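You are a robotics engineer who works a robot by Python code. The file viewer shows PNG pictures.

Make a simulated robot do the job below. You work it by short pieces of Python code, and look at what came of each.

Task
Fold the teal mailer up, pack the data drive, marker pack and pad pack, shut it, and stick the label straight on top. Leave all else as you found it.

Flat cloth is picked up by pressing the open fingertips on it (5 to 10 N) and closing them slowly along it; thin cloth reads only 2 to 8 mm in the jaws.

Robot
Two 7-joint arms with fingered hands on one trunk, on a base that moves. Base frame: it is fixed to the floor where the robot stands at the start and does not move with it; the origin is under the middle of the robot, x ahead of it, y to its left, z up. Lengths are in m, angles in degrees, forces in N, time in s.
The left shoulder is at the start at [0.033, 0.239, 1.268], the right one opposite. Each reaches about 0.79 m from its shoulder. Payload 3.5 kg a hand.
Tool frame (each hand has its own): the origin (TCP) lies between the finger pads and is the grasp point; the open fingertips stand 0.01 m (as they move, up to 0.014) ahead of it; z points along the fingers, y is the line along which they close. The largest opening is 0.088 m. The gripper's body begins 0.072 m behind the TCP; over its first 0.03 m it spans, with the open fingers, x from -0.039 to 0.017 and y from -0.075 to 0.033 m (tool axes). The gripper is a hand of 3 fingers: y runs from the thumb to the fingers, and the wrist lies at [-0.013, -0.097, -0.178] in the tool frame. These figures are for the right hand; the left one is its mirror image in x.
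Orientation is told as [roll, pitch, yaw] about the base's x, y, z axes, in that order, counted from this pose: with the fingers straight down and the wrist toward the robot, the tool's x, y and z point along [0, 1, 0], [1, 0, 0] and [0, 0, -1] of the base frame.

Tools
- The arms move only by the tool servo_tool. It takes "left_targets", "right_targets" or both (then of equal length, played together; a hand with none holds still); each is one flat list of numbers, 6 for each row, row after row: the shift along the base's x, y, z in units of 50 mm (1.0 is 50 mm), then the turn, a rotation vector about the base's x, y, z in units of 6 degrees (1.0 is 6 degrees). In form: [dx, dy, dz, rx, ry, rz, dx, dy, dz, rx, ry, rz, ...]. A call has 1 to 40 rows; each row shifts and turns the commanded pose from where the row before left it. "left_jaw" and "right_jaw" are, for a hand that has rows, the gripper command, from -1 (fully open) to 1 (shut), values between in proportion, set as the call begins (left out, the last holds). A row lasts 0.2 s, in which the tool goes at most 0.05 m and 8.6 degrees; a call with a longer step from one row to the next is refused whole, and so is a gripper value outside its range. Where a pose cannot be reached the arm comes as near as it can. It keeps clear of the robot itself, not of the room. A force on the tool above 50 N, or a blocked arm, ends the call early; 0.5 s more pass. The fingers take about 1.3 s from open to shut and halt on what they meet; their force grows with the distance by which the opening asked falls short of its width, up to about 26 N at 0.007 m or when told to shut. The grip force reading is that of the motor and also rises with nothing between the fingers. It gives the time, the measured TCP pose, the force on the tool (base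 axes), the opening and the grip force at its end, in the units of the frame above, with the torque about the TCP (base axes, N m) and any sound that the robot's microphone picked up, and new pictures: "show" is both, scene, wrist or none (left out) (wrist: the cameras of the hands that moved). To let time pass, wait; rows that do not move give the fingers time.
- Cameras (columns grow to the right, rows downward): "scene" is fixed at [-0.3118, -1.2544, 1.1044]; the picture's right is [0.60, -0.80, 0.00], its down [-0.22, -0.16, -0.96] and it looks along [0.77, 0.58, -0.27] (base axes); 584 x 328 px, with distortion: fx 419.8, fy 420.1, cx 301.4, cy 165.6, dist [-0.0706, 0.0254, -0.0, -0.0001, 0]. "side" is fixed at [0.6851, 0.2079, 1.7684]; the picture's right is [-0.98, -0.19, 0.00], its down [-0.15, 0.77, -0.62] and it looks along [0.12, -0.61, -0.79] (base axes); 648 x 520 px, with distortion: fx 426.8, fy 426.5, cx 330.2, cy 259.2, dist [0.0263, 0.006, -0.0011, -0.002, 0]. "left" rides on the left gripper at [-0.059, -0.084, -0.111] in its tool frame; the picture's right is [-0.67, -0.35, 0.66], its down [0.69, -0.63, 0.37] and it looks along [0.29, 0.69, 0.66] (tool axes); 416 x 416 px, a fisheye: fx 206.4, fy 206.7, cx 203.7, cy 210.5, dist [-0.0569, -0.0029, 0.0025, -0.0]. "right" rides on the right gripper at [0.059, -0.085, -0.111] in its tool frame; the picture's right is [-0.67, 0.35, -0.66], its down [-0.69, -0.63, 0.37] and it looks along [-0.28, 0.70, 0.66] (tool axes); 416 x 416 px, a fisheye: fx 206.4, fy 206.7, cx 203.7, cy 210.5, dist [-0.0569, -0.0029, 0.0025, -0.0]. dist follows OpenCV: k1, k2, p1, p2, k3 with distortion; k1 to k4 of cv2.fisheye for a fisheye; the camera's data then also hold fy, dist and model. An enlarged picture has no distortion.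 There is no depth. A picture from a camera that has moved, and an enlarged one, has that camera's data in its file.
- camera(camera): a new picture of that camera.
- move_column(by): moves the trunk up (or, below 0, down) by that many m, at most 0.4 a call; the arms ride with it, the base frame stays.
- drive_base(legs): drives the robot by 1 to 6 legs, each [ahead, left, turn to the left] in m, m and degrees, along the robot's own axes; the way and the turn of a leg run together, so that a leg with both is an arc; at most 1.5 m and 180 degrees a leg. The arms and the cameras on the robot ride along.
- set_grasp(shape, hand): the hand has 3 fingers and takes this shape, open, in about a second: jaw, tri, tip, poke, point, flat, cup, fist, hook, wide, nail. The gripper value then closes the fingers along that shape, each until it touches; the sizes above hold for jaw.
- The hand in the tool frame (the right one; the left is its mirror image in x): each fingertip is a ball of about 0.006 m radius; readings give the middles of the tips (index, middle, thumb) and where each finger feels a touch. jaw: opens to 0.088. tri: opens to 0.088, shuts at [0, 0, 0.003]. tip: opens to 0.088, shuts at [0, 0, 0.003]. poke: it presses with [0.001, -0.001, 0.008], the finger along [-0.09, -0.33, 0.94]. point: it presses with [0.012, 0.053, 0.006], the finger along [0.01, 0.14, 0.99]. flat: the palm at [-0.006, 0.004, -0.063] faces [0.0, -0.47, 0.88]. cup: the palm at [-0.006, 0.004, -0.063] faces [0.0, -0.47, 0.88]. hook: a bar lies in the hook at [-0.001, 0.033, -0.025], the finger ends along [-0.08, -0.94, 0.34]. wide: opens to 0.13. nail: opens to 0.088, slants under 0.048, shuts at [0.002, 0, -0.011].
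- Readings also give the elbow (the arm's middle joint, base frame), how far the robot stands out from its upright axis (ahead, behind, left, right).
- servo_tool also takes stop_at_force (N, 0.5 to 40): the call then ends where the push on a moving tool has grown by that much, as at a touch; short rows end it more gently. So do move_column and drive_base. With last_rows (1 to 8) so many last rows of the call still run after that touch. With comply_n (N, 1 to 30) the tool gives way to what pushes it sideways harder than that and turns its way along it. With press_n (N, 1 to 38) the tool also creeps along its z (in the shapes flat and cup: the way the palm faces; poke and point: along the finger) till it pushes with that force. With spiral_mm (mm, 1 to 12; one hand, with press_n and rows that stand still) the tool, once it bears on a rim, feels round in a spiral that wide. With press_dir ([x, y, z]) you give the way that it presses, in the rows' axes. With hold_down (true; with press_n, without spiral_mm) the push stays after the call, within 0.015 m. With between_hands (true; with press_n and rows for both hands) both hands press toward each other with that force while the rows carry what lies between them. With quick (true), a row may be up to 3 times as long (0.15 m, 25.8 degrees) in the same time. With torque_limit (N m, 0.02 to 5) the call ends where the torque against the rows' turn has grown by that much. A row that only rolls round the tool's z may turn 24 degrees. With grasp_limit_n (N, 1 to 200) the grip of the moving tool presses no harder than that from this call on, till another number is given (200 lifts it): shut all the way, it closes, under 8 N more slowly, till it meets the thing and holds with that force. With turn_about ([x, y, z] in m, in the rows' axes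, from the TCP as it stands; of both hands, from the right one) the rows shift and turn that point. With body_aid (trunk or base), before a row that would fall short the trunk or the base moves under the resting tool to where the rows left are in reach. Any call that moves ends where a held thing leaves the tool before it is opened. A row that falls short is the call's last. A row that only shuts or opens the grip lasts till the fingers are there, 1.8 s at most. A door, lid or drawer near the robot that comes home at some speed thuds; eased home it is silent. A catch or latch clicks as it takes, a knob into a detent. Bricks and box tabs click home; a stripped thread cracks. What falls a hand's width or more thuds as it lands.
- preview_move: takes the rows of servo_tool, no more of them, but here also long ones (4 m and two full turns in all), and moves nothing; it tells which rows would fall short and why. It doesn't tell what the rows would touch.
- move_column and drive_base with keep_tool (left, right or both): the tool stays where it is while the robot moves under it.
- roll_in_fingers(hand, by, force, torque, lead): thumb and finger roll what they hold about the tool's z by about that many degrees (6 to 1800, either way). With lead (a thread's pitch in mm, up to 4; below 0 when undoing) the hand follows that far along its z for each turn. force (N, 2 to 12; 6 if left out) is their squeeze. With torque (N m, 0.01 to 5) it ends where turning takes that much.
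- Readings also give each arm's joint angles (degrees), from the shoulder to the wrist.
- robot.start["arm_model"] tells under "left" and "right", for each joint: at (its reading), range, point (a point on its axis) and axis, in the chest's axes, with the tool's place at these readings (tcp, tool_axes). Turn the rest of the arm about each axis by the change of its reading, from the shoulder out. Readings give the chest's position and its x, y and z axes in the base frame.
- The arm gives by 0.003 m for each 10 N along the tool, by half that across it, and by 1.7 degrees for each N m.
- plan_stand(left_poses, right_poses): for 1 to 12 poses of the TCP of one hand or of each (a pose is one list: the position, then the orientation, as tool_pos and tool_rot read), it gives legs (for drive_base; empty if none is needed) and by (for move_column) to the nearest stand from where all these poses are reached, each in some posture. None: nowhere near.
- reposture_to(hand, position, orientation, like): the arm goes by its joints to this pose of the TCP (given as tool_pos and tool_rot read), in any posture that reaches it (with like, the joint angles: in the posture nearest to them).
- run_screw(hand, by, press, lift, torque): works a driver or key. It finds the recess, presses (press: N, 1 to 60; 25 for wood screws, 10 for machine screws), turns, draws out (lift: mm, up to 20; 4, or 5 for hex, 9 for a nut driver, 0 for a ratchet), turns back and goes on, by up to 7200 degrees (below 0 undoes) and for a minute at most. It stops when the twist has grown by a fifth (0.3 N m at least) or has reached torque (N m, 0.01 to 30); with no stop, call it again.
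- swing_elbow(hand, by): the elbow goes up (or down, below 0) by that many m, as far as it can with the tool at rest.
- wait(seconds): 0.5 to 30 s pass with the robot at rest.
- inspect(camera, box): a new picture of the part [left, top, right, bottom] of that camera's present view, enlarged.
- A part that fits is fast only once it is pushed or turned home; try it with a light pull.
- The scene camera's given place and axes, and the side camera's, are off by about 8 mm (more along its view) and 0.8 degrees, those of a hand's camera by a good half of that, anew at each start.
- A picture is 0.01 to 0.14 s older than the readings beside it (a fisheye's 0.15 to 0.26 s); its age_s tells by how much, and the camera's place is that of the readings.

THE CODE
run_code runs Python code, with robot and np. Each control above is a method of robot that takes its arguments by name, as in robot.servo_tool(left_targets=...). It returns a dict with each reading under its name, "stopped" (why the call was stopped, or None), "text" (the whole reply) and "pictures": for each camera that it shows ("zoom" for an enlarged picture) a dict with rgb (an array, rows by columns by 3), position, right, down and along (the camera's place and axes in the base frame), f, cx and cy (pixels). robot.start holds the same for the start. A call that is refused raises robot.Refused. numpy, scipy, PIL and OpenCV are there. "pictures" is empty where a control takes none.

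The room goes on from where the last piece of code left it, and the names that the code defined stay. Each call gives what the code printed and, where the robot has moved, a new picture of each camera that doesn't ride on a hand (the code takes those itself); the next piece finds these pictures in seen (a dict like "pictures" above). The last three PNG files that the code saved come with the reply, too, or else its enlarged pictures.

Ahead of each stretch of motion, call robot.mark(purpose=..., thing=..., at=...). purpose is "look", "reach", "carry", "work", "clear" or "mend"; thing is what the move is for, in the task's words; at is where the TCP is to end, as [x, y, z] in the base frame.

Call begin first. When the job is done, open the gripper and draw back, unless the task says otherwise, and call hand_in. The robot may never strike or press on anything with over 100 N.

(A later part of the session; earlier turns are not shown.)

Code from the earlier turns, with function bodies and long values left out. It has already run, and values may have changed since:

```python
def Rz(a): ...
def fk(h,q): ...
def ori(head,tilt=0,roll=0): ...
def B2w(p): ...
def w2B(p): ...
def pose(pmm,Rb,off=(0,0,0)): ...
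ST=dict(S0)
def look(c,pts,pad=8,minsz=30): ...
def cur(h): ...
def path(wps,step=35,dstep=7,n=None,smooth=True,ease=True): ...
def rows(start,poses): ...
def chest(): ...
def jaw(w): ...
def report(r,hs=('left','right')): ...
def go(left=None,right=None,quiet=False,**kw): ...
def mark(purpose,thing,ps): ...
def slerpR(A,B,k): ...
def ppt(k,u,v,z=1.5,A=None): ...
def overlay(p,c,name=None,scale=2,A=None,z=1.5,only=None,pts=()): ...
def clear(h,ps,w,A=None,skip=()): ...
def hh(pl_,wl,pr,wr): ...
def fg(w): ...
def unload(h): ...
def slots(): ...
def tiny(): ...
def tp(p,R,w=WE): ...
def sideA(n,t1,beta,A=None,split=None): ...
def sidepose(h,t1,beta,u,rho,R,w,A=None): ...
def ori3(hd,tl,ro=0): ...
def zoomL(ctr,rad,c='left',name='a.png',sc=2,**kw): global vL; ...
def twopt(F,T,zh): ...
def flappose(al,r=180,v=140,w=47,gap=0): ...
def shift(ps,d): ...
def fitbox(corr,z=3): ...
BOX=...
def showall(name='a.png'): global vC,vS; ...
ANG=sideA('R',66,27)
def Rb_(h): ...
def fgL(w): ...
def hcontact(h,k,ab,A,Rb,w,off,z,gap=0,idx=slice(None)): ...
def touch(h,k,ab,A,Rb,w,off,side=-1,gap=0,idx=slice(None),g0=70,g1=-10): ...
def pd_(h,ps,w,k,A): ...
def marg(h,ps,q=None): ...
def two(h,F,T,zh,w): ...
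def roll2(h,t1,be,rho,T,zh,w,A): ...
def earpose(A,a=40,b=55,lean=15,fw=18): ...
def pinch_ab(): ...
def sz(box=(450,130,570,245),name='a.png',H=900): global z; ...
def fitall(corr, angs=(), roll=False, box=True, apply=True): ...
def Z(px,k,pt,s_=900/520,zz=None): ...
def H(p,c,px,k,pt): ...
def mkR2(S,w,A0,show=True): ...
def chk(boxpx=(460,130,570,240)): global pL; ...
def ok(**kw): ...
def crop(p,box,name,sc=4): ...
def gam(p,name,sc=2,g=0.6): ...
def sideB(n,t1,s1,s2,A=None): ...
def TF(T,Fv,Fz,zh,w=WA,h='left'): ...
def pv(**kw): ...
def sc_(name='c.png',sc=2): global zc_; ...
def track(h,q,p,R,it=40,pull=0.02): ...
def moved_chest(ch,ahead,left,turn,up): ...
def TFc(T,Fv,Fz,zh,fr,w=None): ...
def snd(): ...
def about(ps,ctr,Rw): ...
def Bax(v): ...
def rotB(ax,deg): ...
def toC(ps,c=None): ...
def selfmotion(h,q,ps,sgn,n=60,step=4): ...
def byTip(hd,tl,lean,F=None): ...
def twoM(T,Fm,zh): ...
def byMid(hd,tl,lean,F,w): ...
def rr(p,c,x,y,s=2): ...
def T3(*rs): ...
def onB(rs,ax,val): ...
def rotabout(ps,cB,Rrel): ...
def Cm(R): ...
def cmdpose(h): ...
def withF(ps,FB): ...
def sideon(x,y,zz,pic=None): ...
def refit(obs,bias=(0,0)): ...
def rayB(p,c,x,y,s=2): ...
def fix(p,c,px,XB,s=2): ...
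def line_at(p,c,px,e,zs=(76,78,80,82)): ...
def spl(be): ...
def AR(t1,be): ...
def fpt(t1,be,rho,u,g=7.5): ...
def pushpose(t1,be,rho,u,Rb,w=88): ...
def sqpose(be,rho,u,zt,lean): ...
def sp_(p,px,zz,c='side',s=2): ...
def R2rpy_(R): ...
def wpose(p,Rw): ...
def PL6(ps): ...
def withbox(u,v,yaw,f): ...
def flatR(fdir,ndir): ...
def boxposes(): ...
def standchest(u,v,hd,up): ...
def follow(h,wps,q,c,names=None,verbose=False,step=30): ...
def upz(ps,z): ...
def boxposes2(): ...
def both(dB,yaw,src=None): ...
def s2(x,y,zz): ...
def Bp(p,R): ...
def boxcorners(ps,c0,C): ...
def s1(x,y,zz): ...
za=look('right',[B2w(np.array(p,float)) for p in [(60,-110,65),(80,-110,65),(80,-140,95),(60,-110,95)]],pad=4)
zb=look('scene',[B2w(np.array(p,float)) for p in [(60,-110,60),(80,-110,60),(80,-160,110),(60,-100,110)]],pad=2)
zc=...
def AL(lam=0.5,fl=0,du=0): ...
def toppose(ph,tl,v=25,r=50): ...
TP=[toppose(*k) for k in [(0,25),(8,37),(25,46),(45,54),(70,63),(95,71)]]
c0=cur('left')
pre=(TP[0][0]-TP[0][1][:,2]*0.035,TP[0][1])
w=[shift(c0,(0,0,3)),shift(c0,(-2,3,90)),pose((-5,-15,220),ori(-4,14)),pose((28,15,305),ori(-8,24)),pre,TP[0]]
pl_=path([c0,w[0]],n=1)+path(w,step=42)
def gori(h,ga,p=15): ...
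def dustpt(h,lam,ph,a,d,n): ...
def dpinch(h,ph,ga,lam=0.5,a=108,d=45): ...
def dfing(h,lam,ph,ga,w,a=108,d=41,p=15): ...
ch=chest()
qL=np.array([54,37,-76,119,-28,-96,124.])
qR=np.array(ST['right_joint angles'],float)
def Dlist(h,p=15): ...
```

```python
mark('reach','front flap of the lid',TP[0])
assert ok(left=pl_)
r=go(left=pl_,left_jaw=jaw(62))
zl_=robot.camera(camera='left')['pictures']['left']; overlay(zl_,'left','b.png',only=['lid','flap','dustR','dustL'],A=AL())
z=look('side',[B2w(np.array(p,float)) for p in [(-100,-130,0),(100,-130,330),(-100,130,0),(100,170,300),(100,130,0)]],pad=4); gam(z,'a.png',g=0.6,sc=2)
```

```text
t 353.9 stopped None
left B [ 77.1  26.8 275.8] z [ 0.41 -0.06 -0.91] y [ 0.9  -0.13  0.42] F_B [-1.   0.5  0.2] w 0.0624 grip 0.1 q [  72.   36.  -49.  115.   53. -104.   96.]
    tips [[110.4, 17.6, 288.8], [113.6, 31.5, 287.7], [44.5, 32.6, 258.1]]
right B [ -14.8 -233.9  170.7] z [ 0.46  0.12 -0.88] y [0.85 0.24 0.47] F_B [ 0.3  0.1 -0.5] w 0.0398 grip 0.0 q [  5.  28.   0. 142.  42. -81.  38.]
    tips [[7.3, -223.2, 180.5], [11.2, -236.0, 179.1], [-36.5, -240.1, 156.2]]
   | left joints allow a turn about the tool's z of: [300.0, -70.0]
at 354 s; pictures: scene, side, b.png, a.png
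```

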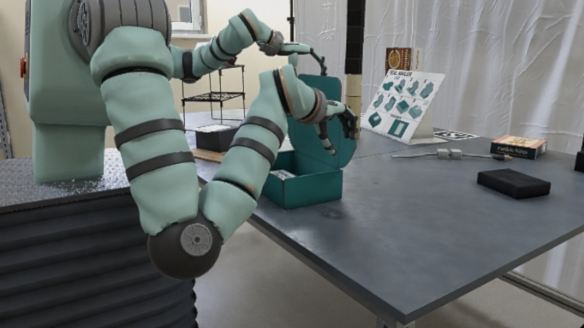

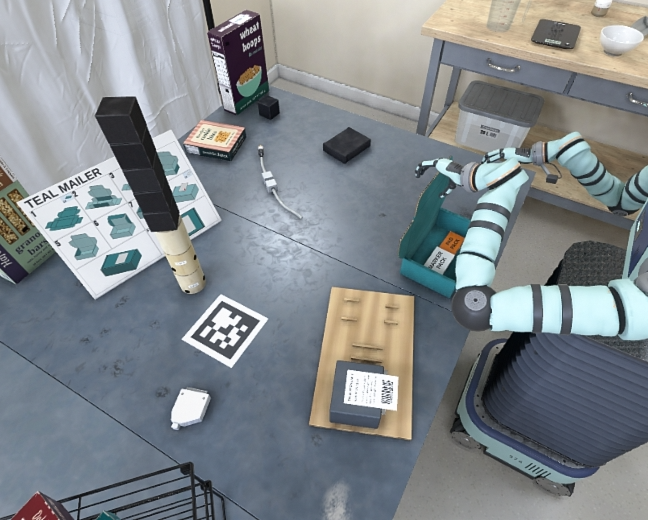

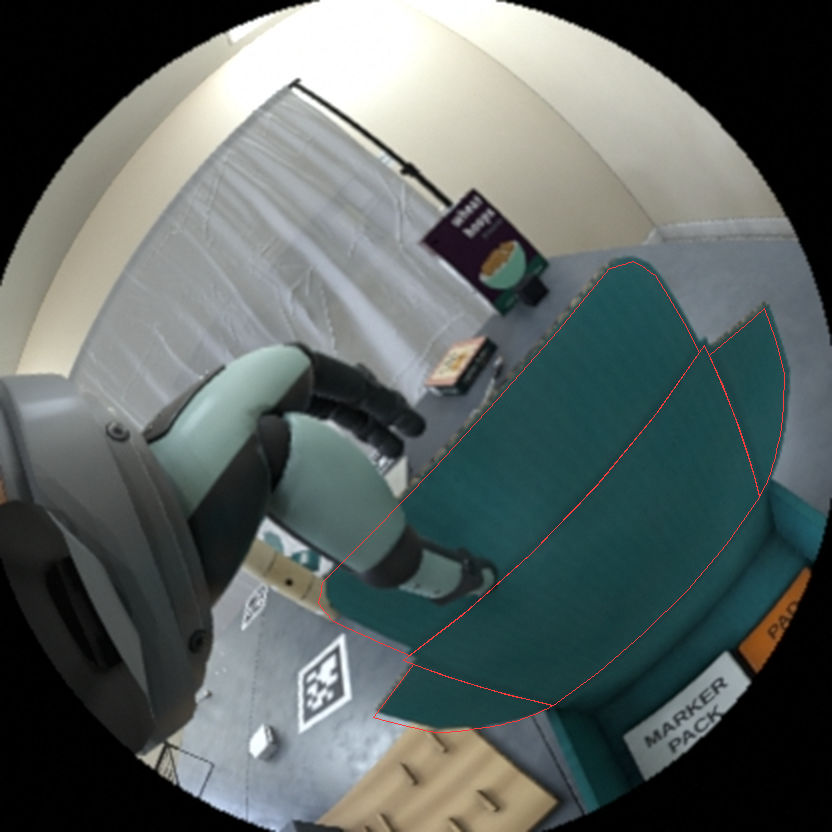

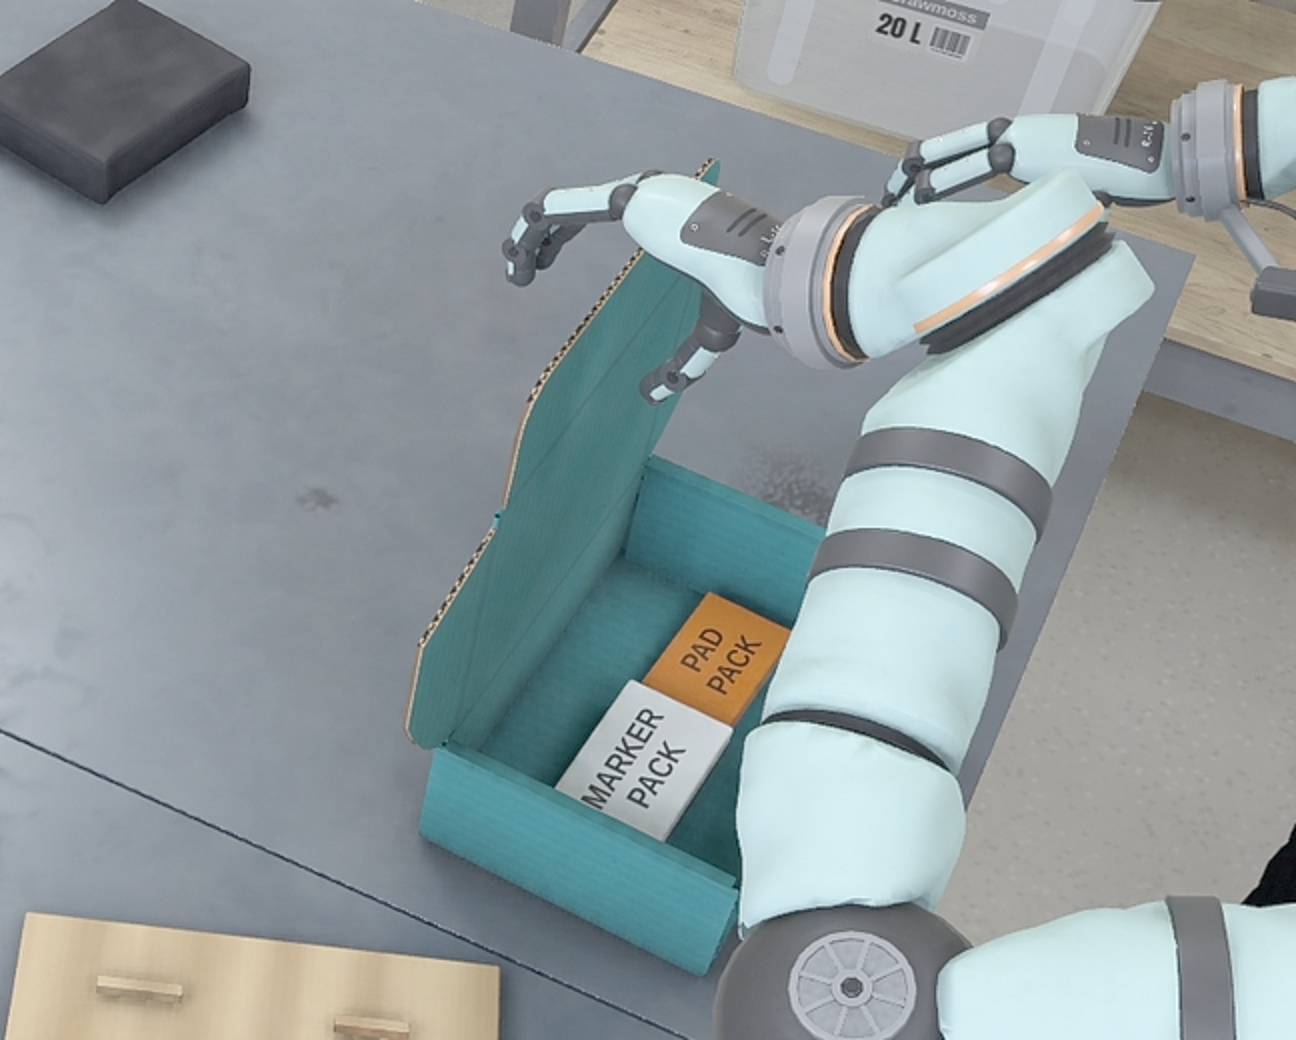

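```python
def toppose(ph,tl,v=25,r=50): 
    X=np.array(ppt('flap',298+r,v,1.5,AL(0.5,ph)),float)+[1.5*np.cos(np.radians(ph)),0,1.5+1.5*np.sin(np.radians(ph))]
    return pose(tuple(X),ori(0,tl),(0,0,3))
TP=[toppose(*k) for k in [(0,25),(8,37),(25,46),(45,54),(70,63),(95,71)]]
pl_=path([cur('left'),TP[0]],n=2)+[TP[0]]*3
assert ok(left=pl_+path(TP,step=15,dstep=6))
mark('work','fold the front flap',TP[-1])
r=go(left=pl_,left_jaw=1,grasp_limit_n=20)
z=look('side',[B2w(np.array(p,float)) for p in [(-100,-130,0),(100,-130,330),(-100,130,0),(100,170,300),(100,130,0)]],pad=4); overlay(z,'side','a.png',scale=1.5,A=AL(),only=['lid','flap','dustR','dustL','outL'])
if r['stopped'] is None and ST['left_width']<0.012:
    r=go(left=path([cur('left')]+TP[1:3],step=10,dstep=5))
    zl_=robot.camera(camera='left')['pictures']['left']; overlay(zl_,'left','b.png',only=['lid','flap','dustR','dustL'],A=AL(0.5,25))
    z=look('side',[B2w(np.array(p,float)) for p in [(-100,-130,0),(100,-130,330),(-100,130,0),(100,170,300),(100,130,0)]],pad=4); overlay(z,'side','c.png',scale=1.5,A=AL(0.5,25),only=['lid','flap','dustR','dustL','outL'])
    print(np.array(ST['left_ft_torque'])@Rz(BOX['yaw']))
```

```text
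t 355.3 stopped None
left B [ 72.8  24.2 278.9] z [ 0.43  0.   -0.9 ] y [0.9  0.   0.43] F_B [-0.4  0.9  0.4] w 0.0296 grip 0.1 q [  73.   31.  -50.  113.   55. -118.  108.]
    tips [[93.0, 19.7, 283.7], [91.4, 33.0, 283.2], [53.5, 23.3, 267.7]]
right B [ -15.  -234.1  170.6] z [ 0.46  0.12 -0.88] y [0.85 0.24 0.47] F_B [-0.2  0.1 -0.2] w 0.0398 grip 0.0 q [  5.  28.   0. 142.  42. -81.  38.]
    tips [[7.2, -223.4, 180.4], [11.0, -236.2, 179.0], [-36.6, -240.2, 156.1]]
   | left_mean force: [-0.11, 0.07, -0.16]
   | right_mean force: [0.16, 0.1, -0.14]
   | left joints allow a turn about the tool's z of: [310.0, -60.0]
at 356 s; pictures: scene, side, a.png
```

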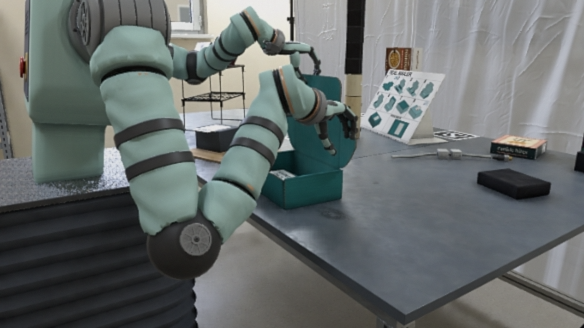

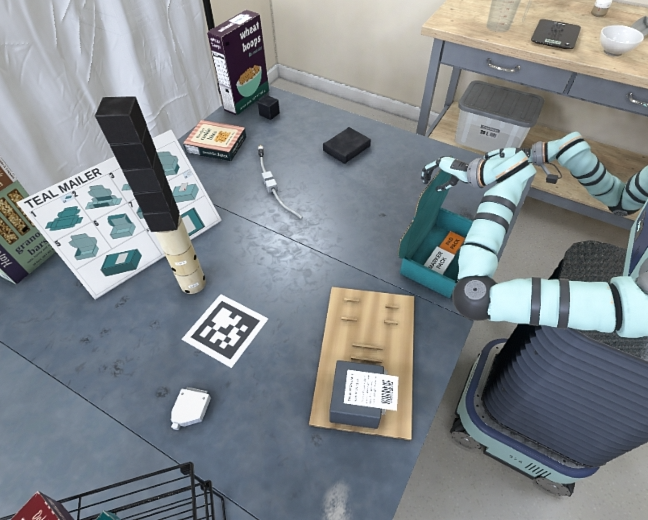

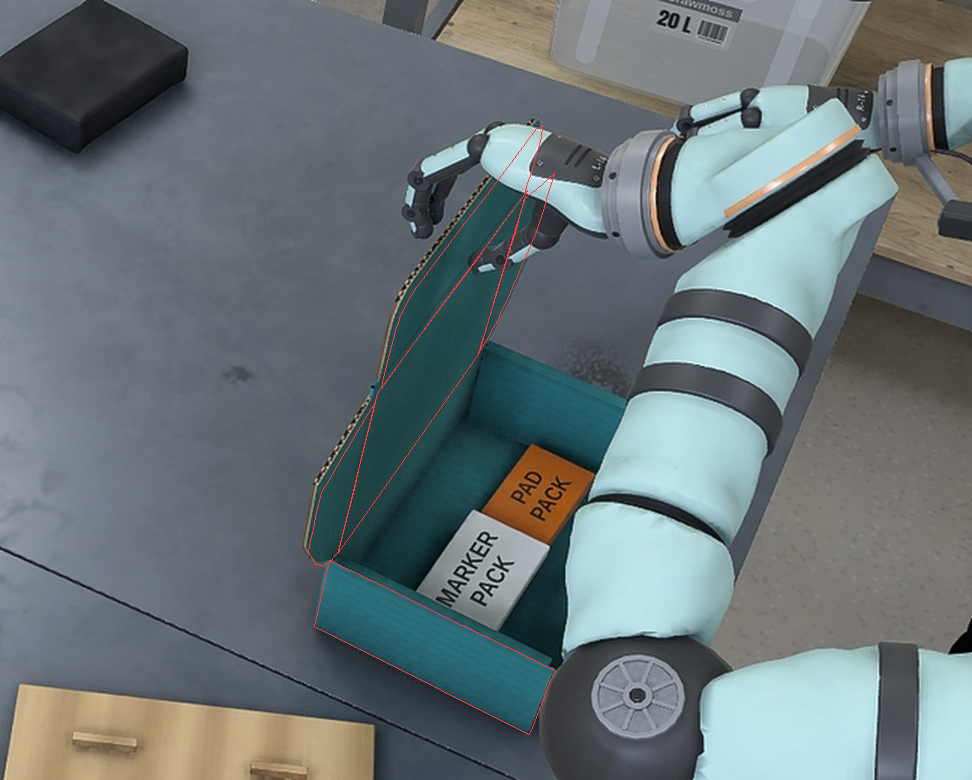

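```python
r=go(left=[cur('left')],left_jaw=1,grasp_limit_n=20)
if r['stopped'] is None and ST['left_width']<0.012:
    r=go(left=path([cur('left')]+TP[1:3],step=10,dstep=5))
    print(w2B(TP[2][0]).round(1),np.array(ST['left_ft_torque'])@Rz(BOX['yaw']))
zl_=robot.camera(camera='left')['pictures']['left']; overlay(zl_,'left','b.png',only=['lid','flap','dustR','dustL'],A=AL(0.5,25))
z=look('side',[B2w(np.array(p,float)) for p in [(-100,-130,0),(100,-130,330),(-100,130,0),(100,170,300),(100,130,0)]],pad=4); overlay(z,'side','c.png',scale=1.8,A=AL(0.5,25),only=['lid','flap','dustR','dustL','outL'])
```

```text
t 356.9 stopped None
left B [ 72.9  24.1 278.4] z [ 0.42  0.   -0.91] y [0.91 0.   0.42] F_B [-0.6 -0.1 -0.1] w 0.0 grip 20.1 q [  73.   31.  -50.  113.   55. -118.  108.]
    tips [[74.8, 18.8, 276.1], [76.5, 32.6, 277.2], [66.3, 23.7, 273.1]]
right B [ -14.9 -234.2  170.6] z [ 0.46  0.12 -0.88] y [0.85 0.24 0.47] F_B [-0.2 -0.4  0.8] w 0.0398 grip 0.0 q [  5.  28.   0. 142.  42. -81.  38.]
    tips [[7.3, -223.5, 180.4], [11.2, -236.2, 179.0], [-36.5, -240.3, 156.1]]
   | left_mean force: [-0.33, 0.16, -0.02]
   | left_touch: [[-0.0047, 0.0008, -0.0041], [0.0096, -0.0008, 0.0008], [-0.0002, -0.0046, 0.0042]]
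   | right_mean force: [-0.09, -0.01, -0.42]
   | left joints allow a turn about the tool's z of: [310.0, -60.0]
t 358.5 stopped None
left B [ 53.4  23.9 273.7] z [ 0.72  0.   -0.7 ] y [ 0.7  -0.    0.72] F_B [-1.   1.2  1.5] w 0.0 grip 20.2 q [  67.   34.  -61.  123.   25. -114.  114.]
    tips [[57.3, 18.5, 273.3], [57.7, 33.0, 273.3], [49.1, 23.5, 266.4]]
right B [ -15.4 -234.2  170.8] z [ 0.46  0.12 -0.88] y [0.85 0.24 0.47] F_B [ 0.9 -0.3 -1. ] w 0.0398 grip 0.0 q [  5.  28.   0. 142.  42. -81.  38.]
    tips [[6.8, -223.5, 180.6], [10.6, -236.2, 179.2], [-37.1, -240.3, 156.3]]
   | left_touch: [[-0.0059, 0.0022, -0.0062], [0.0084, 0.0003, 0.0007], [0.0003, -0.0049, 0.0039]]
   | left joints allow a turn about the tool's z of: [110.0, -70.0]
[ 52.9  25.  272.3] [-0.0619  0.2235 -0.02  ]
at 358 s; pictures: scene, side, b.png, c.png
```

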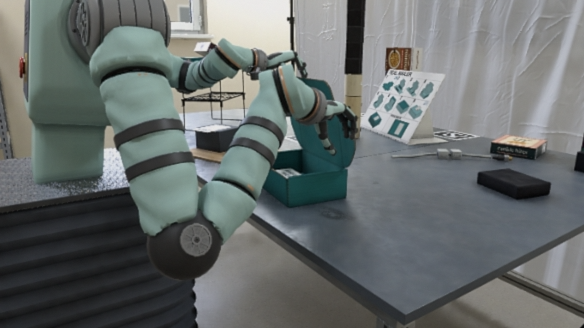

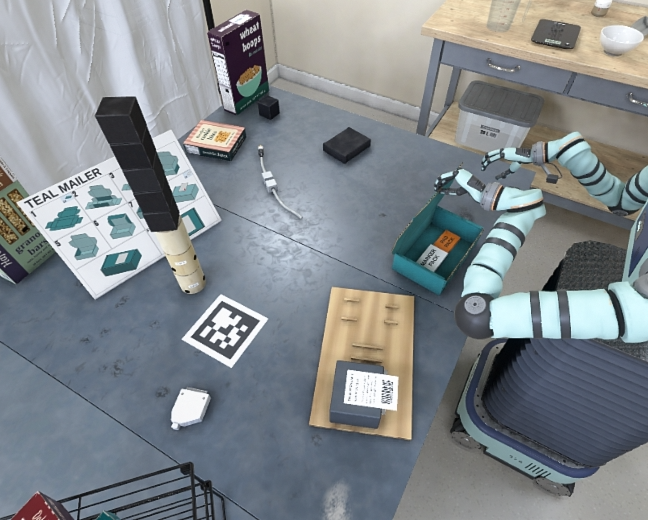

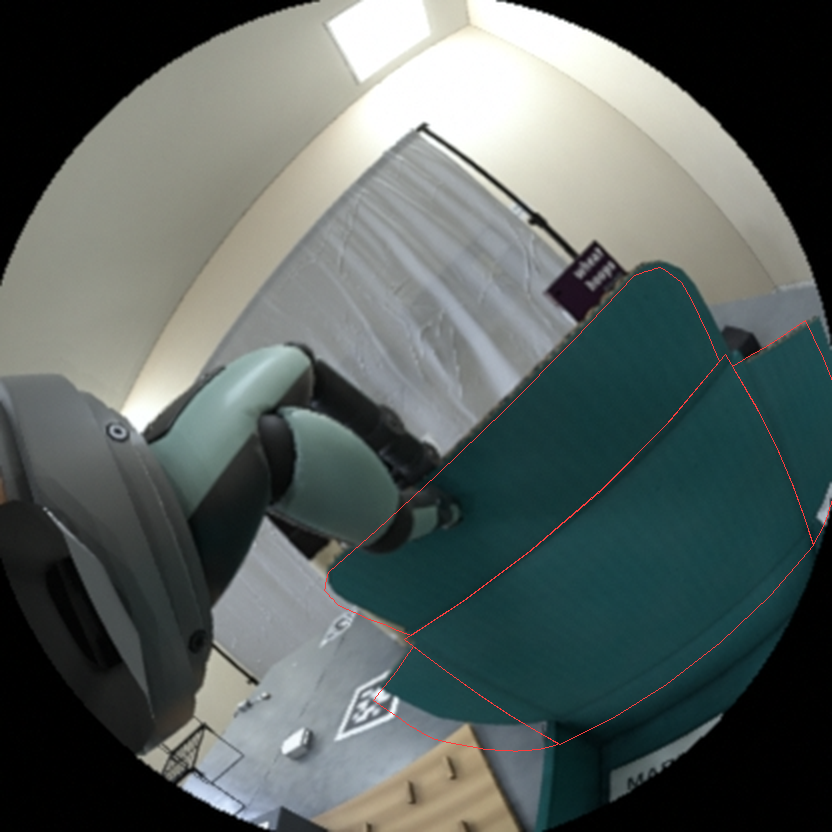

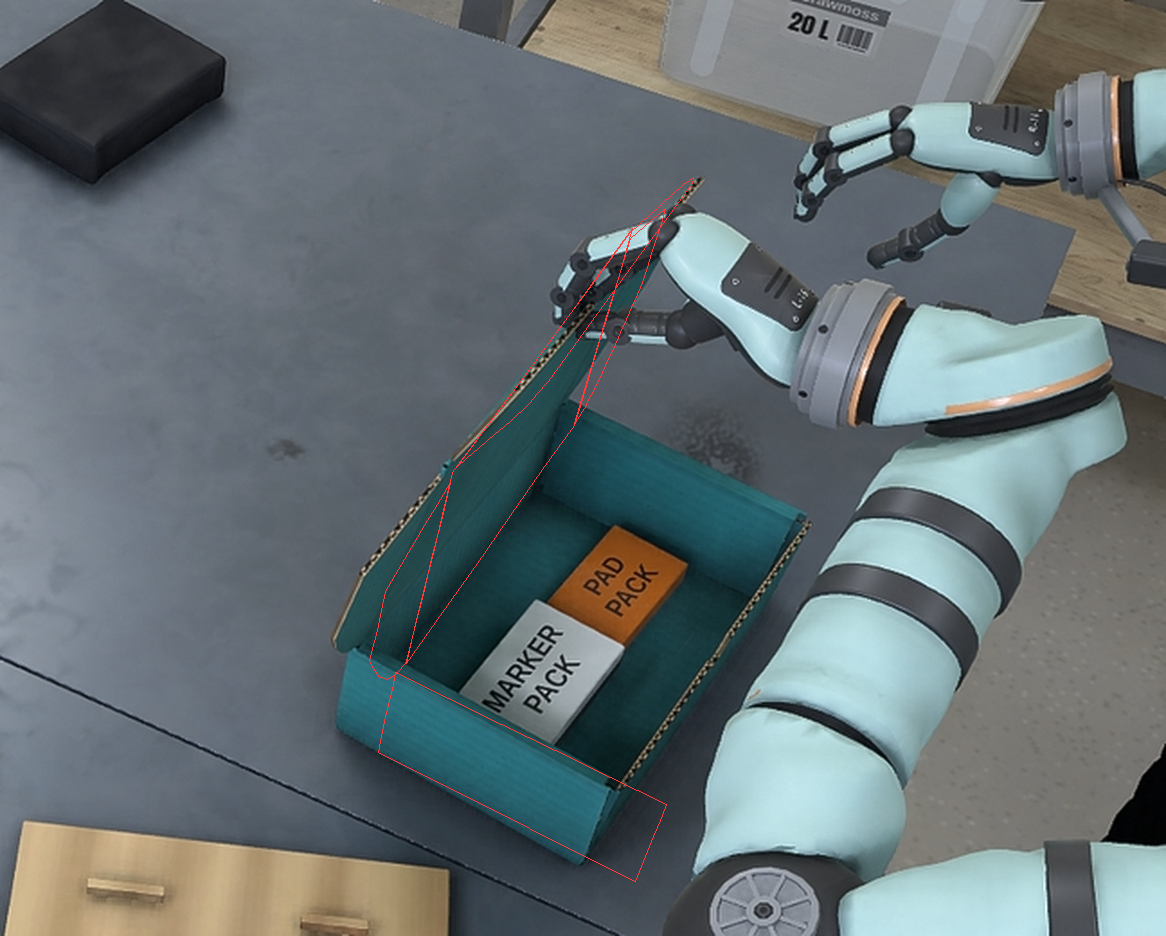

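```python
def s18(x,y,zz,s=1.8):
    o,d=rayB(z,'side',x,y,s); return (o+d*(zz-o[2])/d[2]).round(1)
obs=[(s18(337,727,2),(78,119.5)),(s18(584,864,2),(-78,119.5)),(s18(567,400,76),(77,-118)),(s18(806,514,76),(-78,-118))]
refit(obs,bias=(0,1))
ANG.update(lid=8,flap=18)
x=fitall([Z((447,464),'lid',(298,107.5,1.5),1.8),Z((361,573),'dustL',(269,169,1.5),1.8),Z((333,640),'dustL',(214,169,1.5),1.8),Z((701,180),'flap',(360,-92,1.5),1.8),
  H(zl_,'left',(738,358),'lid',(298,-107.5,1.5)),H(zl_,'left',(818,319),'dustR',(269,-169,1.5)),H(zl_,'left',(655,261),'flap',(360,-92,1.5)),H(zl_,'left',(388,692),'dustL',(269,169,1.5))],angs=('lid','flap'),box=False)
report(ST); overlay(z,'side','c.png',scale=1.8,only=['lid','flap','dustR','dustL','outL'])
```

```text
shift [20.   1.3] turn -3.45 res [[0.4, 0.2], [0.2, -1.4], [-1.7, 1.0], [1.0, 0.2]]
du,dv,dyaw,roll [ 0. -0. -0. -0.] {'lid': 8.8, 'flap': 12.9} res [2.4 3.3 1.7 1.  1.3 1.6 2.2 4.6]
t 358.5 stopped None
left B [ 31.9  24.5 273.7] z [ 0.72  0.04 -0.7 ] y [0.69 0.04 0.72] F_B [-1.   1.2  1.5] w 0.0 grip 20.2 q [  67.   34.  -61.  123.   25. -114.  114.]
    tips [[36.1, 19.4, 273.3], [35.7, 33.9, 273.3], [27.7, 23.9, 266.4]]
right B [ -21.2 -237.2  170.8] z [ 0.45  0.14 -0.88] y [0.83 0.29 0.47] F_B [ 0.9 -0.2 -1. ] w 0.0398 grip 0.0 q [  5.  28.   0. 142.  42. -81.  38.]
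    tips [[0.3, -225.2, 180.6], [4.9, -237.7, 179.2], [-42.4, -244.6, 156.3]]
   | left_touch: [[-0.0059, 0.0022, -0.0062], [0.0084, 0.0003, 0.0007], [0.0003, -0.0049, 0.0039]]
   | left joints allow a turn about the tool's z of: [110.0, -70.0]
at 358 s; pictures: c.png
```

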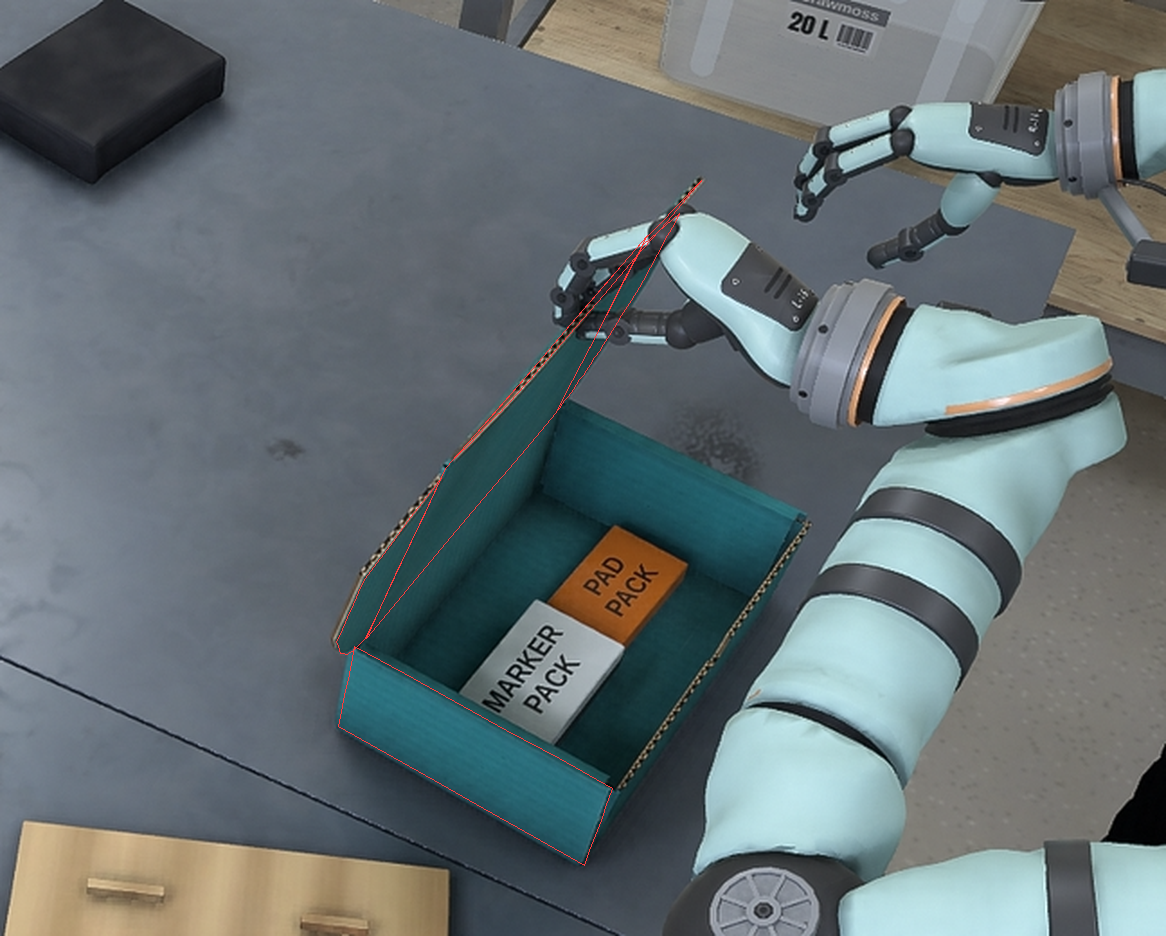

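```python
def toppose2(lam,ph,tl,v=24.5,r=53):
    X=np.array(ppt('flap',298+r,v,1.5,AL(lam,ph)),float); return pose(tuple(X),ori(3,tl),(0,0,3))
c0=cur('left'); off=c0[0]-toppose2(8.8,12.9,46)[0]; print((off@Rz(BOX['yaw'])*1000).round(1))
TP=[toppose2(*k) for k in [(7.5,30,46),(7,50,55),(7,72,66),(7,96,77)]]
TP=[(p+off*k,R) for (p,R),k in zip(TP,(0.9,0.8,0.7,0.7))]
pl_=path([c0]+TP,step=9,dstep=5); print(len(pl_),[w2B(p[0]).round(0).tolist() for p in TP],ok(left=pl_),hh(TP[-1],0,cur('right'),40))
mark('work','fold the front flap',TP[-1])
r=go(left=pl_); print(np.array(ST['left_ft_torque'])@Rz(BOX['yaw']))
zl_=robot.camera(camera='left')['pictures']['left']; overlay(zl_,'left','b.png',only=['lid','flap','dustR','dustL'],A=AL(7,96))
z=look('side',[B2w(np.array(p,float)) for p in [(-100,-130,0),(100,-130,330),(-100,130,0),(100,170,300),(100,130,0)]],pad=4); overlay(z,'side','c.png',scale=1.8,A=AL(7,96),only=['lid','flap','dustR','dustL','outL'])
```

```text
[0.2 0.1 1.1]
11 [[23.0, 25.0, 267.0], [11.0, 24.0, 253.0], [4.0, 24.0, 234.0], [4.0, 24.0, 211.0]] True 160
t 361.0 stopped None
left B [  2.1  26.7 213.4] z [ 0.98  0.05 -0.21] y [0.21 0.01 0.98] F_B [-1.3  0.3 10. ] w 0.0 grip 19.9 q [  60.   32.  -86.  111.  -24. -116.  138.]
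    tips [[5.8, 21.5, 215.1], [5.1, 34.1, 217.1], [2.7, 25.5, 205.3]]
right B [ -20.1 -236.6  171. ] z [ 0.45  0.14 -0.88] y [0.83 0.29 0.47] F_B [-0.5  0.3  0.3] w 0.0398 grip 0.0 q [  5.  28.   0. 142.  42. -81.  38.]
    tips [[1.4, -224.6, 180.8], [6.0, -237.1, 179.4], [-41.4, -244.1, 156.5]]
   | left_touch: [[-0.0047, 0.0003, 0.0037], [0.0074, 0.0011, 0.0074], [-0.0004, -0.0062, -0.0031]]
   | left joints allow a turn about the tool's z of: [160.0, -80.0]
[ 0.0437 -0.2908 -0.01  ]
at 361 s; pictures: scene, side, b.png, c.png
```

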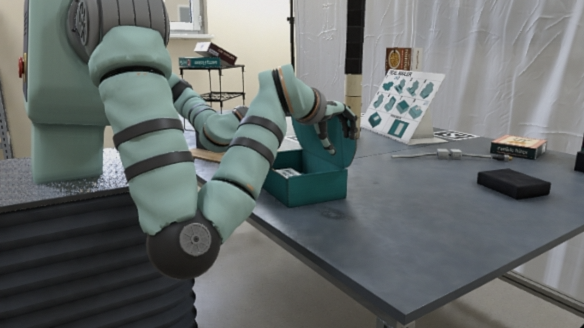

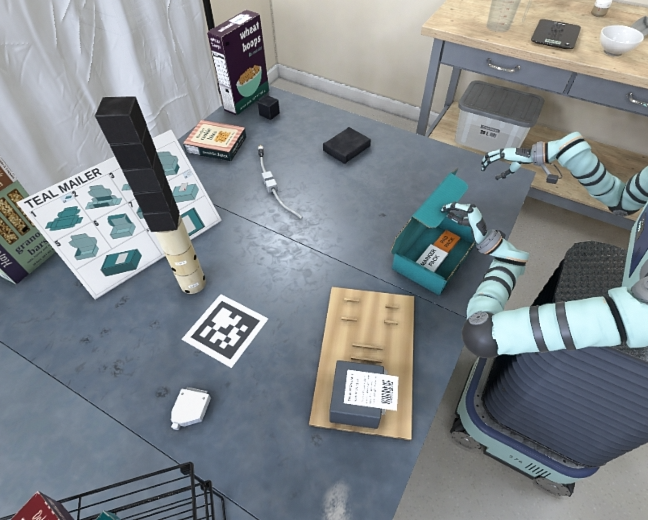

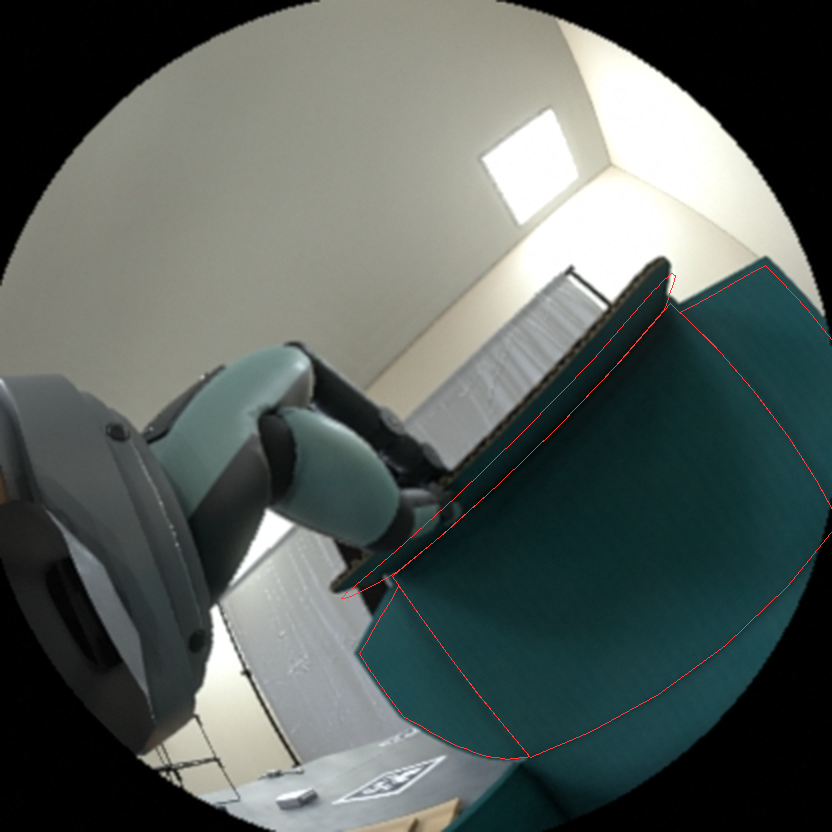

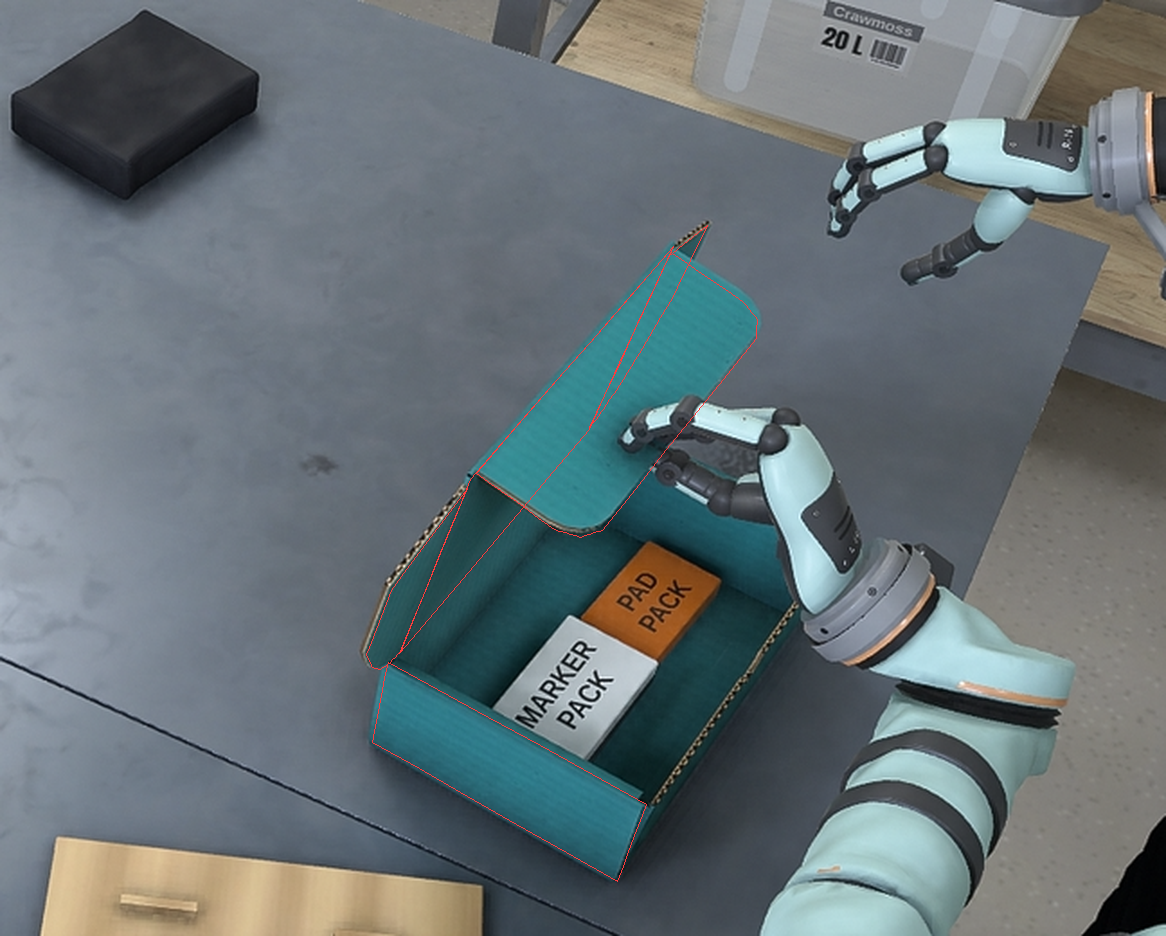

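```python
z=look('side',np.array([B2w(np.array(p,float)) for p in [(-120,-260,0),(-120,260,0),(150,-260,0),(150,260,0),(0,-200,280),(0,200,280)]]))
gam(z,'a.png',2,0.7)
z2=look('scene',np.array([B2w(np.array(p,float)) for p in [(-220,-260,0),(-220,260,0),(150,-260,0),(150,260,0),(0,-200,330),(0,200,330)]]))
gam(z2,'b.png',2,0.7)
print(z['rgb'].shape,z2['rgb'].shape)
print(ST['text'])
```

```text
(520, 648, 3) (327, 584, 3)
t: 361.0
left_tool_pos: [0.5327, -0.607, 0.9733]
left_tool_rot: [-0.2, -78.0, -23.4]
left_force: [-1.0, 0.8, 10.0]
left_ft_torque: [-0.09, -0.28, -0.01]
left_width: 0.0
left_gripper_force: 19.9
left_shape: jaw
left_fingertips: [[-0.0054, 0.0024, 0.0031], [0.0073, 0.0043, 0.0026], [-0.0012, -0.0078, 0.0023]]
left_touch: [[-0.0047, 0.0003, 0.0037], [0.0074, 0.0011, 0.0074], [-0.0004, -0.0062, -0.0031]]
left_joint angles: [59.9, 32.1, -85.7, 110.9, -24.3, -115.5, 137.7]
left_elbow: [0.449, -0.2548, 0.9838]
right_tool_pos: [0.3959, -0.8331, 0.9309]
right_tool_rot: [-0.7, -28.1, -7.4]
right_force: [-0.3, 0.5, 0.3]
right_ft_torque: [0.0, 0.01, 0.03]
right_width: 0.0398
right_gripper_force: 0.0
right_shape: jaw
right_fingertips: [[0.0044, 0.026, 0.0027], [-0.0089, 0.0256, 0.0042], [-0.0001, -0.0267, 0.0022]]
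right_joint angles: [5.1, 27.6, 0.5, 141.6, 42.2, -81.1, 38.0]
right_elbow: [-0.0034, -0.8493, 0.8707]
left joints allow a turn about the tool's z of: [160.0, -80.0]
trunk travel left (down, up): [-0.222, 0.233]
robot x, y, heading: [0.0487, -0.4661, -18.5]
stands out: [0.515, 0.23, 0.389, 0.447]
chest position: [0.0624, -0.4722, 1.1455]
chest axes: [[0.9379, -0.3156, -0.1439], [0.3189, 0.9478, -0.0001], [0.1365, -0.0458, 0.9896]]
at 361 s; pictures: a.png, b.png
```

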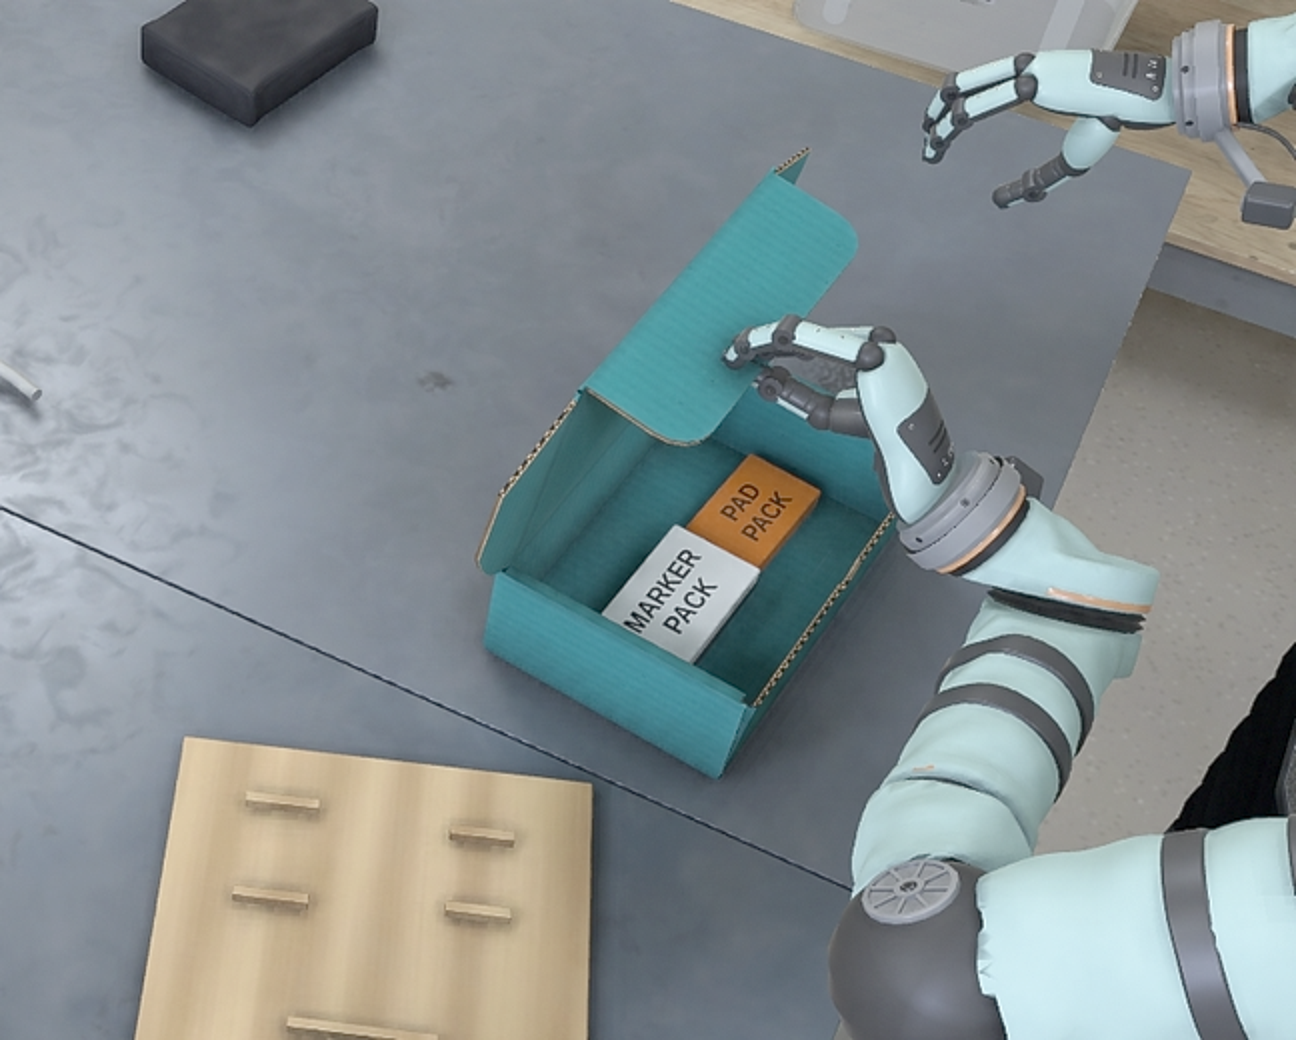

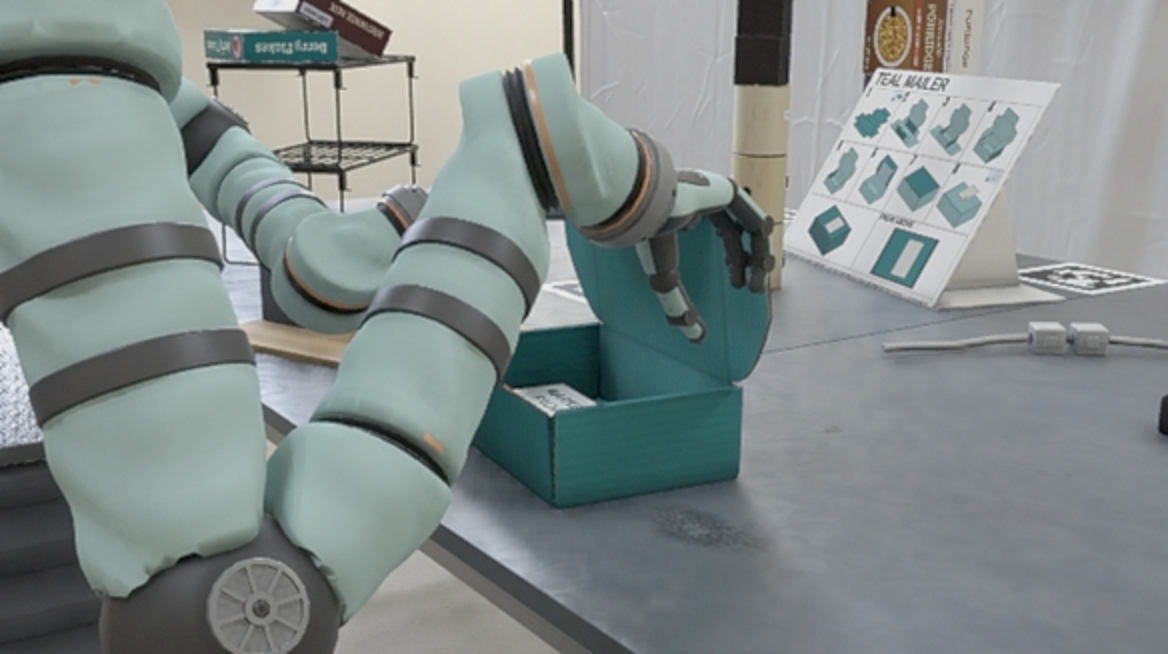

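```python
ch=chest()
qL=np.array(ST['left_joint angles'],float); qR=np.array(ST['right_joint angles'],float)
def DL(h,l0=4): return [dpinch(h,0,12,l0,d=85),dpinch(h,0,12,l0),dpinch(h,8,32,l0),dpinch(h,35,42,l0),dpinch(h,68,45,l0),dfing(h,l0,101,42,46)]+[dfing(h,l,101,42,46) for l in(30,56)]
for (u,v,hd,up) in [(-530,300,-4,0),(-530,340,-6,0),(-530,370,-7,0),(-500,370,-7,0),(-560,370,-7,0),(-530,370,-7,0.06)]:
    c=standchest(u,v,hd,up)
    for h,q in(('left',qL),('right',qR)):
        p0=cur(h); s0=(c[0]+c[1]@toC(p0)[0],c[1]@toC(p0)[1])
        out,q2=follow(h,[s0]+DL(h),q,c)
        pts=fk(h,q2)[2]
        print((u,v,hd,up),h,out,q2.round(),'elbowC',(pts[3]*1000).round())
```

```text
(-530, 300, -4, 0) left [(0, 1), (0, 4), (0, 1), (0, 1), (0, 1), (0, 3), (0, 4), (0, 3)] [ 19.  44. -42. 115. -20. -48. 169.] elbowC [ 156.  430. -207.]
(-530, 300, -4, 0) right [(0, 7), (0, 31), (0, 15), (0, 3), (0, 3), (0, 1), (0, 1), (0, 4)] [ -2. -18. -15. 110. -11. -29.  86.] elbowC [  56. -137. -283.]
(-530, 340, -6, 0) left [(0, 1), (0, 3), (0, 1), (0, 2), (0, 2), (0, 3), (0, 5), (0, 3)] [ 21.  40. -44. 115. -20. -54. 169.] elbowC [ 166.  412. -218.]
(-530, 340, -6, 0) right [(0, 8), (0, 34), (0, 20), (0, 8), (0, 2), (0, 1), (0, 2), (0, 5)] [ -1. -17. -10. 111.   4. -31.  75.] elbowC [  62. -147. -286.]
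(-530, 370, -7, 0) left [(0, 1), (0, 3), (0, 1), (0, 2), (0, 2), (0, 3), (0, 4), (0, 2)] [ 22.  36. -46. 114. -20. -58. 170.] elbowC [ 176.  395. -225.]
(-530, 370, -7, 0) right [(0, 8), (0, 37), (0, 24), (0, 12), (0, 6), (0, 4), (0, 4), (0, 7)] [  0. -14.  -7. 112.  12. -33.  70.] elbowC [  69. -161. -289.]
(-500, 370, -7, 0) left [(0, 2), (0, 3), (0, 2), (0, 1), (0, 1), (0, 3), (0, 4), (0, 1)] [ 19.  37. -48. 119. -22. -61. 171.] elbowC [ 158.  398. -232.]
(-500, 370, -7, 0) right [(0, 7), (0, 37), (0, 23), (0, 12), (0, 5), (0, 3), (0, 4), (0, 8)] [ -6. -13. -10. 117.  12. -33.  70.] elbowC [  39. -165. -292.]
(-560, 370, -7, 0) left [(0, 1), (0, 4), (0, 2), (0, 1), (0, 1), (0, 3), (0, 4), (0, 2)] [ 26.  36. -46. 109. -19. -55. 170.] elbowC [ 196.  391. -215.]
(-560, 370, -7, 0) right [(0, 8), (0, 37), (0, 25), (0, 13), (0, 7), (0, 4), (0, 4), (0, 6)] [  6. -15.  -3. 107.  12. -33.  70.] elbowC [  98. -157. -284.]
(-530, 370, -7, 0.06) left [(0, 1), (0, 5), (0, 3), (0, 3), (0, 4), (0, 6), (0, 6), (0, 2)] [ 16.  29. -42. 103. -36. -45. 170.] elbowC [ 147.  364. -256.]
(-530, 370, -7, 0.06) right [(0, 8), (0, 36), (0, 23), (0, 11), (0, 4), (0, 1), (0, 2), (0, 6)] [ -1. -15.  -4. 101.  22. -20.  53.] elbowC [  65. -160. -290.]
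at 361 s; pictures: none, as the robot has not moved
```

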